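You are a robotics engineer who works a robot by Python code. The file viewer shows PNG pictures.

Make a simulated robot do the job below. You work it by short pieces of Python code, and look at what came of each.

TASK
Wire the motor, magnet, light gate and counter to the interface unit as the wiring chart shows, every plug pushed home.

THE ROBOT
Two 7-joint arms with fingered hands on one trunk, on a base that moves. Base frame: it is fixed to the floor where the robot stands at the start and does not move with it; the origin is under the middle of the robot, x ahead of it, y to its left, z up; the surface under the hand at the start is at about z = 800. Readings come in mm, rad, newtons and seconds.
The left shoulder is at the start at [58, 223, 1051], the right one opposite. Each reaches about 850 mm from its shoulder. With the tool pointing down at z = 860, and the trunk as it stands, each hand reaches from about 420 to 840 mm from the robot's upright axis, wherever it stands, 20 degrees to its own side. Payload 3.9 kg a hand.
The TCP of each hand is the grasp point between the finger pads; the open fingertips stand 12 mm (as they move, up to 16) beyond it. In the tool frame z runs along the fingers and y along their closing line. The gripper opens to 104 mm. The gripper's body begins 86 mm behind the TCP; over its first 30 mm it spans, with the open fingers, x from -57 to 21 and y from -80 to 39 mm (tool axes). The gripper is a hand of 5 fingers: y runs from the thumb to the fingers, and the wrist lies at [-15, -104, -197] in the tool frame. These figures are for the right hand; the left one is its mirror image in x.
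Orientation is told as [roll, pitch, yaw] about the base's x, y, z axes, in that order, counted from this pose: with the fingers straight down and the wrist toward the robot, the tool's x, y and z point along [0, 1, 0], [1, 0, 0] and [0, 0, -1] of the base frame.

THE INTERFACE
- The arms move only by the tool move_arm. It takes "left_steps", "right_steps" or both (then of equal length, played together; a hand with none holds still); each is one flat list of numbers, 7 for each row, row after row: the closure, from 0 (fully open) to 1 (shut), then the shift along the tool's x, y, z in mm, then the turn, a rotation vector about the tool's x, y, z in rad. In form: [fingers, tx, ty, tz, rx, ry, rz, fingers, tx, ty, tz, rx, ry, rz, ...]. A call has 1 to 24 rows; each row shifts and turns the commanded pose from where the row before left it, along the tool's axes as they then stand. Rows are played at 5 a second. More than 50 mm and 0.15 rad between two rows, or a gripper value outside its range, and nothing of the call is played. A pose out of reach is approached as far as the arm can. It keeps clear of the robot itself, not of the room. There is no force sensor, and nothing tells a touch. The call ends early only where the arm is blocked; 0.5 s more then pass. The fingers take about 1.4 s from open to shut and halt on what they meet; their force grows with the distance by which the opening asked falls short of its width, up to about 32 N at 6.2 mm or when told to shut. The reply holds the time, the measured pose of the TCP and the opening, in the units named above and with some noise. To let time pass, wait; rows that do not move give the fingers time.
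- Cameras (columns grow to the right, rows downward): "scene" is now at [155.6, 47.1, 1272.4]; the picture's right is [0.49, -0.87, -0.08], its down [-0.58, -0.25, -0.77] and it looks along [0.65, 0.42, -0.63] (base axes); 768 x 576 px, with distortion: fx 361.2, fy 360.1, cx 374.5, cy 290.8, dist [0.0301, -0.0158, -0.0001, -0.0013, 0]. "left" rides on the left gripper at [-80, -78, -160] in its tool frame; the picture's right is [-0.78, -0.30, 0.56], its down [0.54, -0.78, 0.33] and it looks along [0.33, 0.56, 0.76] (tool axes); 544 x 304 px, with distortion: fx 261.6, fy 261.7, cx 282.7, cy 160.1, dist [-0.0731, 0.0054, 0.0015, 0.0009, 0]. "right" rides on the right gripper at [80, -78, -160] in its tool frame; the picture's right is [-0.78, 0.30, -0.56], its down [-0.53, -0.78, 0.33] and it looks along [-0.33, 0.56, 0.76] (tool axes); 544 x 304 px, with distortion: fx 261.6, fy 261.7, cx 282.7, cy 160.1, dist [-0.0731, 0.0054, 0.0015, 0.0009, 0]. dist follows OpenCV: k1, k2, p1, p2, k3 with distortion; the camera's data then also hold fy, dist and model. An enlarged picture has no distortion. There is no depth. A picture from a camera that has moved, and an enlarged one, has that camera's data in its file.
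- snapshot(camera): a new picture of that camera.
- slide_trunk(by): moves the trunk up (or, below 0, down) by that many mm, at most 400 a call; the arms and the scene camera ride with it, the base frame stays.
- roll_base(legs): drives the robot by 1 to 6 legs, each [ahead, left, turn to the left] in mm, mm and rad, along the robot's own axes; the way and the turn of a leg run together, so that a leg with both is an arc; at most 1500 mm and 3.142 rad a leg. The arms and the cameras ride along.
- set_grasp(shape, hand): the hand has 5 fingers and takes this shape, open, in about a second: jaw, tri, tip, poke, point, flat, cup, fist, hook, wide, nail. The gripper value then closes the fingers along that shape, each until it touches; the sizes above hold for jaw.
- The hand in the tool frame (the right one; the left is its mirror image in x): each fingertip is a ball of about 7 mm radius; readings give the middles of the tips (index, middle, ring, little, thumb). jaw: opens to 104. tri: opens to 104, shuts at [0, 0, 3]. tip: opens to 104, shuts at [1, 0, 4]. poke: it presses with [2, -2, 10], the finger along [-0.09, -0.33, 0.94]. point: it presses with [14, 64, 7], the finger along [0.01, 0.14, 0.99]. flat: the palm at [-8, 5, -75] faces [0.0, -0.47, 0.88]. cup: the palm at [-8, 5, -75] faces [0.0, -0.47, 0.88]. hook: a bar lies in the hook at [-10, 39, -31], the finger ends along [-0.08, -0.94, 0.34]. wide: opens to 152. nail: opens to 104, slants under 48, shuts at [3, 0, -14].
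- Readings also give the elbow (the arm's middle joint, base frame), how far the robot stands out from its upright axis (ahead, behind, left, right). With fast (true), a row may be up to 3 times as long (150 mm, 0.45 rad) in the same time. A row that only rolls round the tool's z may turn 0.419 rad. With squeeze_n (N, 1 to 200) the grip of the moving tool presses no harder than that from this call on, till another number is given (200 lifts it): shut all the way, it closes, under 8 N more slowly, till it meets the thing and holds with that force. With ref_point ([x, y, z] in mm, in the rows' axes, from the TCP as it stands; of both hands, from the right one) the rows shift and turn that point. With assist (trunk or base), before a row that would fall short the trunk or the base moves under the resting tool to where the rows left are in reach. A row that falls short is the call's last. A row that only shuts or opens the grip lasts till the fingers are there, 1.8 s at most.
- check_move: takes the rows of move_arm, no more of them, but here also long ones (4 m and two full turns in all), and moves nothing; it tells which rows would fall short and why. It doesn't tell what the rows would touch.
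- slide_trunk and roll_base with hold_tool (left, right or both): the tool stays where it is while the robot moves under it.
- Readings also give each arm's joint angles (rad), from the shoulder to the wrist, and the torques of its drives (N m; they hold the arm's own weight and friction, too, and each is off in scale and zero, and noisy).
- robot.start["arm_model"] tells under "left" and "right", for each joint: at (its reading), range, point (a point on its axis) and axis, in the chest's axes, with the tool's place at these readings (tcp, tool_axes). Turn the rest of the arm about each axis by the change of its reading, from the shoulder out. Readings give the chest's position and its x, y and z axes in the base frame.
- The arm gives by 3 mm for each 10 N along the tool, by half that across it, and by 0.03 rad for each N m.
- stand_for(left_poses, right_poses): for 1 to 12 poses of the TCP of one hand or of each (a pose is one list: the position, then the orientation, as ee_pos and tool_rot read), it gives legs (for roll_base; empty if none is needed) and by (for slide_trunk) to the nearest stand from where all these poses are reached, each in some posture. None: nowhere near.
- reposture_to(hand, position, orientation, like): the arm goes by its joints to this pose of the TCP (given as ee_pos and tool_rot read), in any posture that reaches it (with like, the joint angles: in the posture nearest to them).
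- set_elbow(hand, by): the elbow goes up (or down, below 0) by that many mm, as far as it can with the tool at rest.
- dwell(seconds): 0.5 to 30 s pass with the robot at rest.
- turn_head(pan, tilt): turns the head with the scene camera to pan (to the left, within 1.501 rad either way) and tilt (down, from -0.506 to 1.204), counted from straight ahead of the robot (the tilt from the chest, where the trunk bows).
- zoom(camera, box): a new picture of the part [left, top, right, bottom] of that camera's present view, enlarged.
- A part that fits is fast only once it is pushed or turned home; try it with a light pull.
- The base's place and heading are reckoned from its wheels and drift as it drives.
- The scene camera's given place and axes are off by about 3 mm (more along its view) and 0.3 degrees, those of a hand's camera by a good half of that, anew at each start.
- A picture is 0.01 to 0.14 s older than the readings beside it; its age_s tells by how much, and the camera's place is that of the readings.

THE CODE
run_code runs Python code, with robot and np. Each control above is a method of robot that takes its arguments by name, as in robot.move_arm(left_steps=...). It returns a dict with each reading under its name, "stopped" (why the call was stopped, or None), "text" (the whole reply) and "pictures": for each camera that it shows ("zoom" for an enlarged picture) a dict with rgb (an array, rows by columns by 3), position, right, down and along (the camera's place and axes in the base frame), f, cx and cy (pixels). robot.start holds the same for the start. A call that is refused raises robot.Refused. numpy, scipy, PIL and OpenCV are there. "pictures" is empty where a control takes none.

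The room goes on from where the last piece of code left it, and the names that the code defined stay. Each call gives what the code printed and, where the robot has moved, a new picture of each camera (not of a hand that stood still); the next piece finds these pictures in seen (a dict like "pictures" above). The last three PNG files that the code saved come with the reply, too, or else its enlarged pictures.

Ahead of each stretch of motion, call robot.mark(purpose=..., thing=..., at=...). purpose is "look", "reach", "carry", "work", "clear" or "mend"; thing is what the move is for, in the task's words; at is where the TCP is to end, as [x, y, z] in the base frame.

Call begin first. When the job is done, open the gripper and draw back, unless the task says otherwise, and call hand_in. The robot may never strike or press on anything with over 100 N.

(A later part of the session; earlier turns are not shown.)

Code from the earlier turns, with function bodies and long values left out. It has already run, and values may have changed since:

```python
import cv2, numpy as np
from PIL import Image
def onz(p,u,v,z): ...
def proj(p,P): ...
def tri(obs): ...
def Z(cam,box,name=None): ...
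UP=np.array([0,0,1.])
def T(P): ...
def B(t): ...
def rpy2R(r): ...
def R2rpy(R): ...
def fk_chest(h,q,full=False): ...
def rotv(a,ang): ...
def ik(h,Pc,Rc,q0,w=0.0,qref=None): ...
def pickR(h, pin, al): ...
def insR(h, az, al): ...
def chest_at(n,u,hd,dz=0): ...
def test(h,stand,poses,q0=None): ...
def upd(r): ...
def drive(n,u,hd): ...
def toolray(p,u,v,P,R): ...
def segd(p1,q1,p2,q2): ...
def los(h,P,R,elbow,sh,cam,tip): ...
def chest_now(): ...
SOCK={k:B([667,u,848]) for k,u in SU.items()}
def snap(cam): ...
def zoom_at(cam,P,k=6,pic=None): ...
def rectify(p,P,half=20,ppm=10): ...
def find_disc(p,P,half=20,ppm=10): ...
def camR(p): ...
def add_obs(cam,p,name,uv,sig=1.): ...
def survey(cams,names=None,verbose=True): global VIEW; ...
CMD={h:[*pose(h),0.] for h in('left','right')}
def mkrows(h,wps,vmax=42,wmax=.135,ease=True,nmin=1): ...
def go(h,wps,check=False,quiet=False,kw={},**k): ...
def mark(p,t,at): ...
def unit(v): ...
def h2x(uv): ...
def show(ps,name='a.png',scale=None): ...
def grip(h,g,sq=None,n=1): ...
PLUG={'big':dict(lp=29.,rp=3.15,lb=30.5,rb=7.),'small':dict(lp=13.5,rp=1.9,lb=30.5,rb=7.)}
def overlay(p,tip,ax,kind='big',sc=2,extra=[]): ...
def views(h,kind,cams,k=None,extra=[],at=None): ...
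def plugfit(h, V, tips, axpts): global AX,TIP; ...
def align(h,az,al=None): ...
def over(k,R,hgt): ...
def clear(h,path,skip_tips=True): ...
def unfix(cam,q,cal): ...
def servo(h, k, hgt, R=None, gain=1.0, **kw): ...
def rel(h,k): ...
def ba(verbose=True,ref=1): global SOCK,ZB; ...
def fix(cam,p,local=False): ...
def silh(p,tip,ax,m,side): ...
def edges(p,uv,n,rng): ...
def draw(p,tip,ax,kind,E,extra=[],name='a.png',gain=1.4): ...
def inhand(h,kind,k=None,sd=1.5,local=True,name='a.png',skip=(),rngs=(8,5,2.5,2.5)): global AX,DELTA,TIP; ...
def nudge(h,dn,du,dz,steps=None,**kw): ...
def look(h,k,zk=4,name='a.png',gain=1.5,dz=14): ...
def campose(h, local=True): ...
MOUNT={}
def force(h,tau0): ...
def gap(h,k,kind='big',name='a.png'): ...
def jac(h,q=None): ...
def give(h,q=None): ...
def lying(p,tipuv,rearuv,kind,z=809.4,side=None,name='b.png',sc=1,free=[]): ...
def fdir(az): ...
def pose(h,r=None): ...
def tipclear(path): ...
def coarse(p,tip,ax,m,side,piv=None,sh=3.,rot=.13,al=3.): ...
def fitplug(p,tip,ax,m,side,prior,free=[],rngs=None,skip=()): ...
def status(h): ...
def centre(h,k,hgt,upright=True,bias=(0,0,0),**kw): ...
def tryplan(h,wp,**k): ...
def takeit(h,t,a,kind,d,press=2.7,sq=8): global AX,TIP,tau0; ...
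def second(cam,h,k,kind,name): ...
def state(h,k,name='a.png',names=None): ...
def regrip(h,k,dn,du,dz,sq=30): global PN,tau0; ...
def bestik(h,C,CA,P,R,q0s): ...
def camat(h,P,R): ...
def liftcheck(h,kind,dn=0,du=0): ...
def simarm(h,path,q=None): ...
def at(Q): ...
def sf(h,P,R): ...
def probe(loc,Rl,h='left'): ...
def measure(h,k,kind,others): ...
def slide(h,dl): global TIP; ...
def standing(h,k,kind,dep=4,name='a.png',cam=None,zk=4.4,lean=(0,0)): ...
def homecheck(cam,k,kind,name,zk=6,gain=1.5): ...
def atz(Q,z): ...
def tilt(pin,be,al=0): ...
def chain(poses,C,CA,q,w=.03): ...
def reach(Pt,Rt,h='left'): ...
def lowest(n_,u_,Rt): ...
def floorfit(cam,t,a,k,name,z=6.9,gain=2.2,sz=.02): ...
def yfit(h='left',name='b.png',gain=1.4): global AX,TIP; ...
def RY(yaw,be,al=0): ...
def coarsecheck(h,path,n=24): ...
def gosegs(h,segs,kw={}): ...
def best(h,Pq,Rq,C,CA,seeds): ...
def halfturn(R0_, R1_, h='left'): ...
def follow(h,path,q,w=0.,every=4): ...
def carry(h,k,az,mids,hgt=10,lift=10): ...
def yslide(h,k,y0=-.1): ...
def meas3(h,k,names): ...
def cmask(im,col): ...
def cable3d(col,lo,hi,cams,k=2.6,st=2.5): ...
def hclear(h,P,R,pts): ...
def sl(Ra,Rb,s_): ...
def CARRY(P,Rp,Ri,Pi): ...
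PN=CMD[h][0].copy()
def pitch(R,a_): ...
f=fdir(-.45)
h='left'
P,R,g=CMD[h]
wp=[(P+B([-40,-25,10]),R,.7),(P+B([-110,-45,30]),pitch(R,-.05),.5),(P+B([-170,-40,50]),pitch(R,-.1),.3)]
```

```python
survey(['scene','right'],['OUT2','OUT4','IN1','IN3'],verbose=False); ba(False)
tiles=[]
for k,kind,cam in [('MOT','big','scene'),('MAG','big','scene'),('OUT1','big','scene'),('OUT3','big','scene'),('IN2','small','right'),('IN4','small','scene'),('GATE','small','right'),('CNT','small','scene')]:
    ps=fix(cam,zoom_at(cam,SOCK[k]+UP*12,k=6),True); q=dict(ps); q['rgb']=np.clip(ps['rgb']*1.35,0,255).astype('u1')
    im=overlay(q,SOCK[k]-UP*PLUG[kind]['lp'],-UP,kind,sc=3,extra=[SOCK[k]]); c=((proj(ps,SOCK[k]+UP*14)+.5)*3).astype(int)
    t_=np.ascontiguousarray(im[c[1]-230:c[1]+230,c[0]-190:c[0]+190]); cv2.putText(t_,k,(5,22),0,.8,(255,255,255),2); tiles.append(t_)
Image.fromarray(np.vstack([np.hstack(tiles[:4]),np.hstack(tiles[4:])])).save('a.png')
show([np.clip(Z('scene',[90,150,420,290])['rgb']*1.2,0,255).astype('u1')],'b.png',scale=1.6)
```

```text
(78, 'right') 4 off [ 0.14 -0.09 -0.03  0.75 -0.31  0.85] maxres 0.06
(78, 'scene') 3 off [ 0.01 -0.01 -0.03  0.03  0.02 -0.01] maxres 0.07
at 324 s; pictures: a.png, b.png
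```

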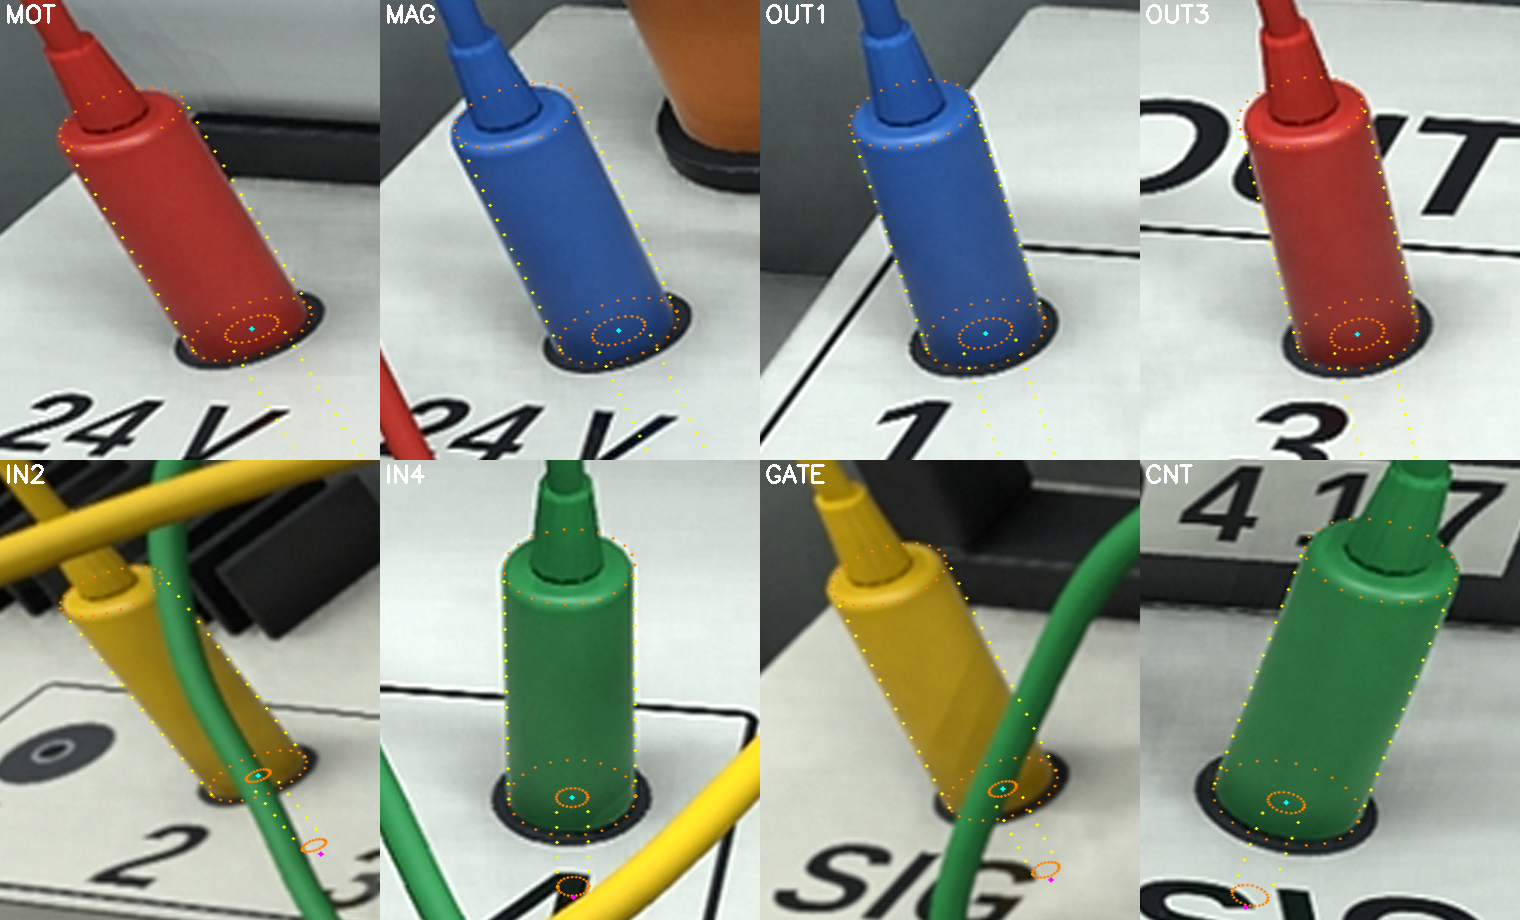

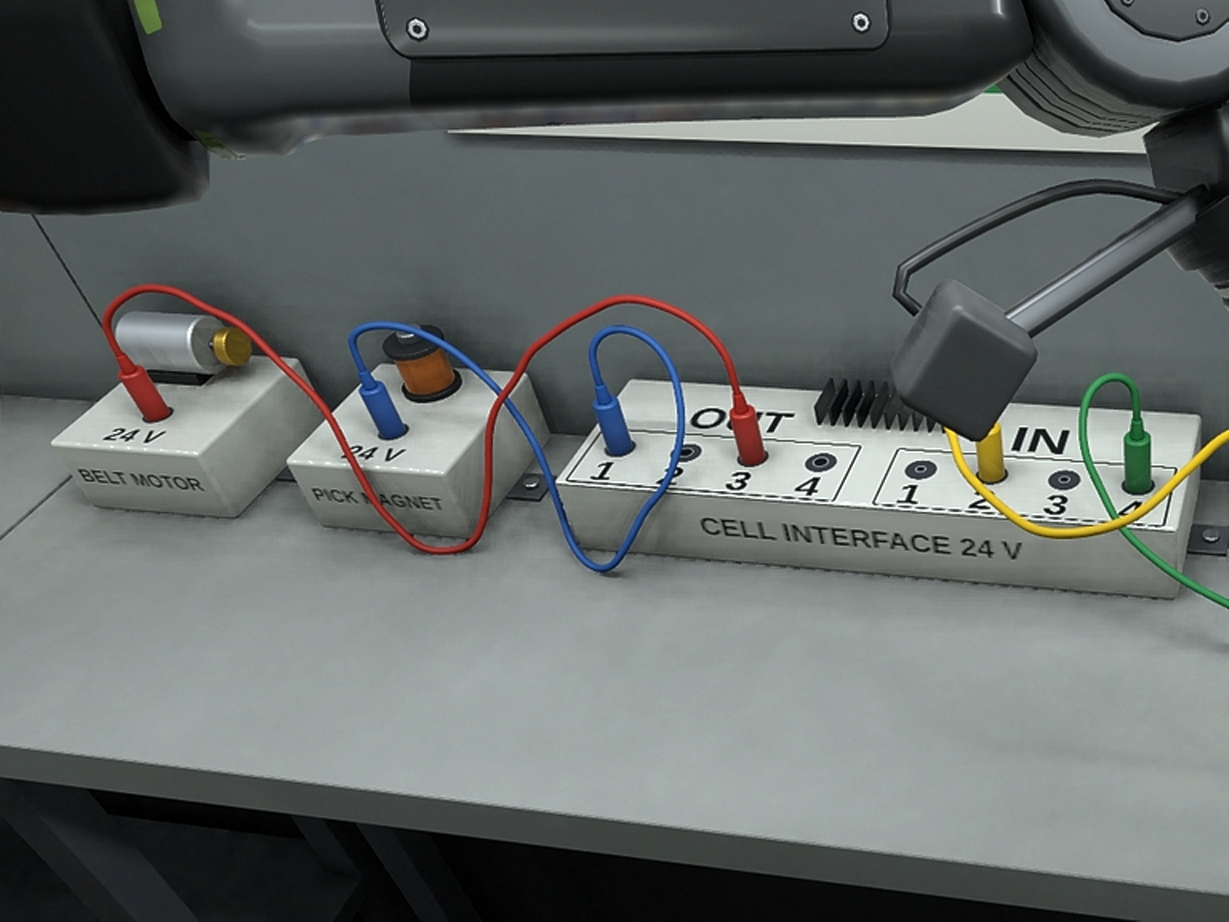

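```python
h='left'; P,R,g=CMD[h]
wp=[(P+B([-110,-20,-10]),R,0.)]
if tryplan(h,wp,vmax=25):
    rows,path=mkrows(h,wp,vmax=25); n=len(rows)
    rr=[[float(g_),0,0,0,0,0,0] for g_ in np.linspace(CMD['right'][2],0,n+1)[1:]]
    mark('clear','wired interface unit',wp[-1][0])
    r=upd(robot.move_arm(left_steps=[float(x) for x in rows.ravel()],right_steps=[x for r_ in rr for x in r_])); CMD[h]=list(path[-1]); CMD['right'][2]=0
status('left'); status('right')
show([Z('scene',[90,150,630,320])],'a.png',scale=1.8)
```

```text
6 rows (157.5, 0, 0, (445, 740, -402, 640, 0, 802.4)) 
left tcp [ 315.51 -184.24  959.97] off cmd [-0.72 -1.    2.43] rot off [-1. -5.  2.] w 92.9 q [ 2.4   0.5  -2.    2.03 -0.75  0.61  2.21] elbow [ 269.  220. 1231.]
right tcp [ 346.97 -527.67  974.45] off cmd [-0.77 -1.96  0.63] rot off [2. 0. 2.] w 96.7 q [ 1.11  1.64 -0.78  1.83 -0.98  0.96 -2.87] elbow [ -66. -662. 1071.]
at 327 s; pictures: scene, right, left, a.png
```

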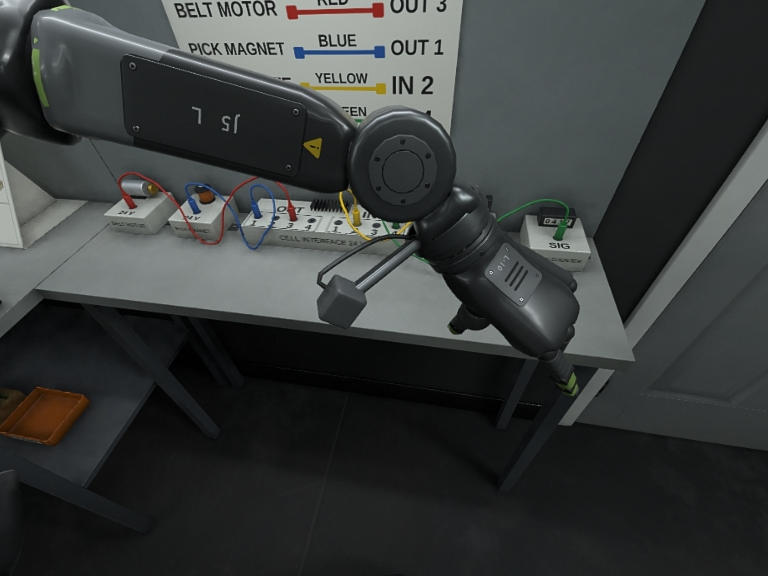

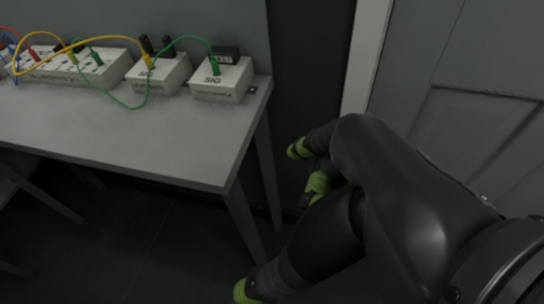

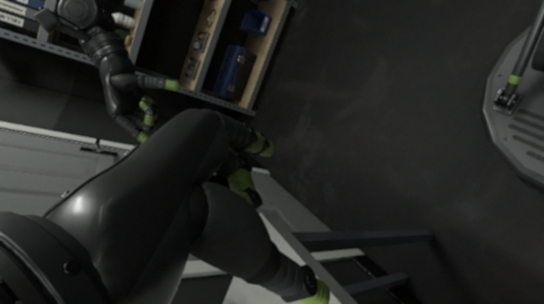

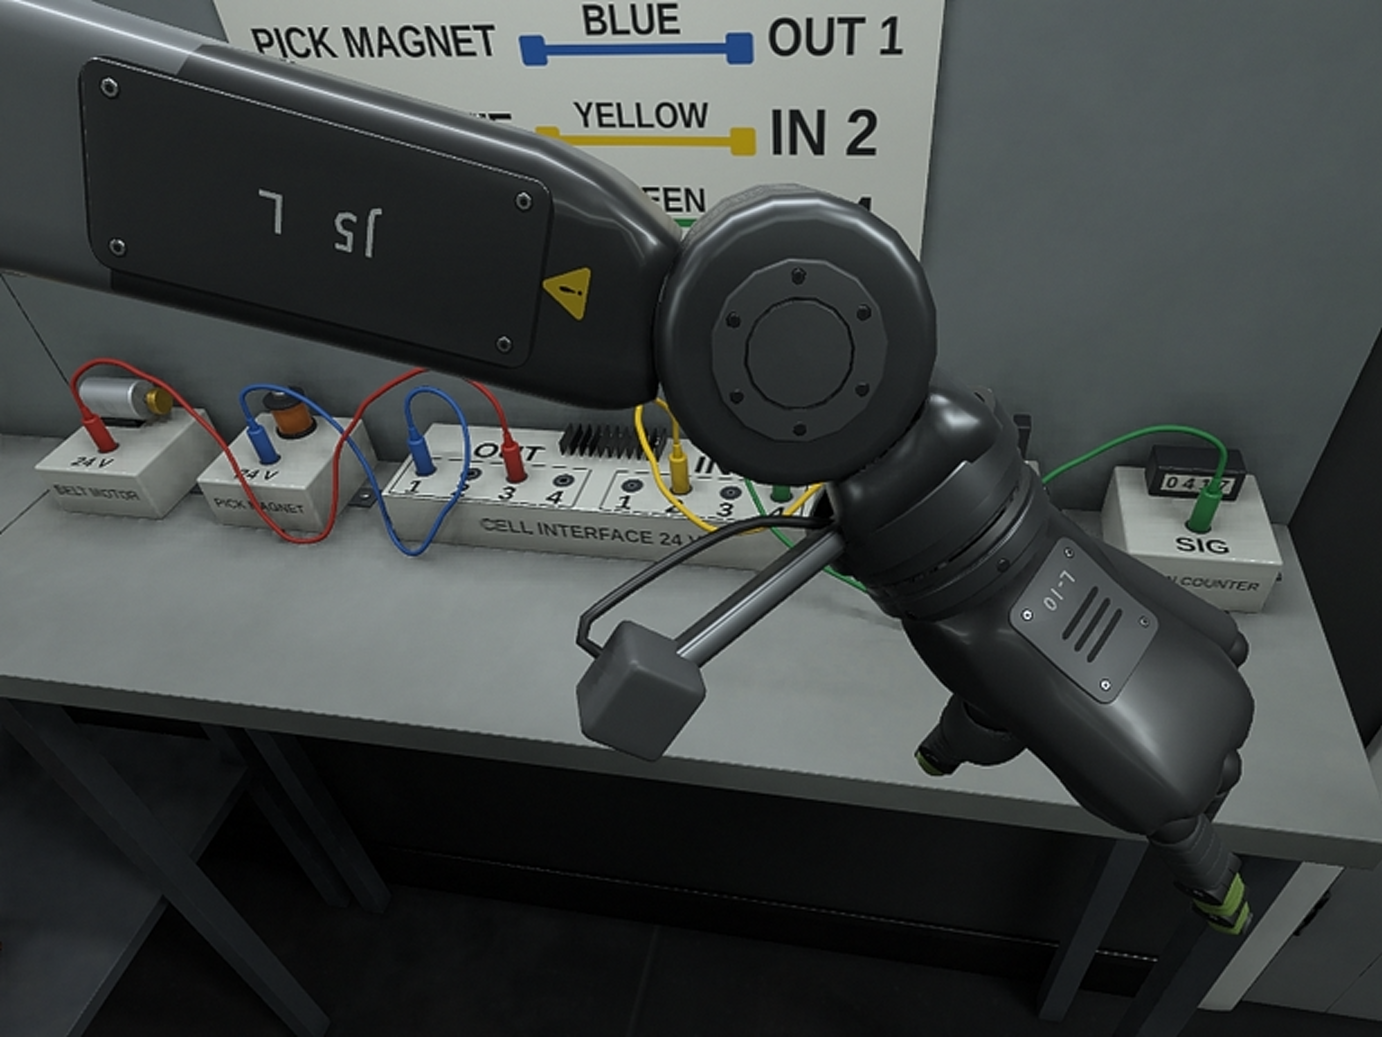

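Request:
hand_in()

```text
Handed in.
```

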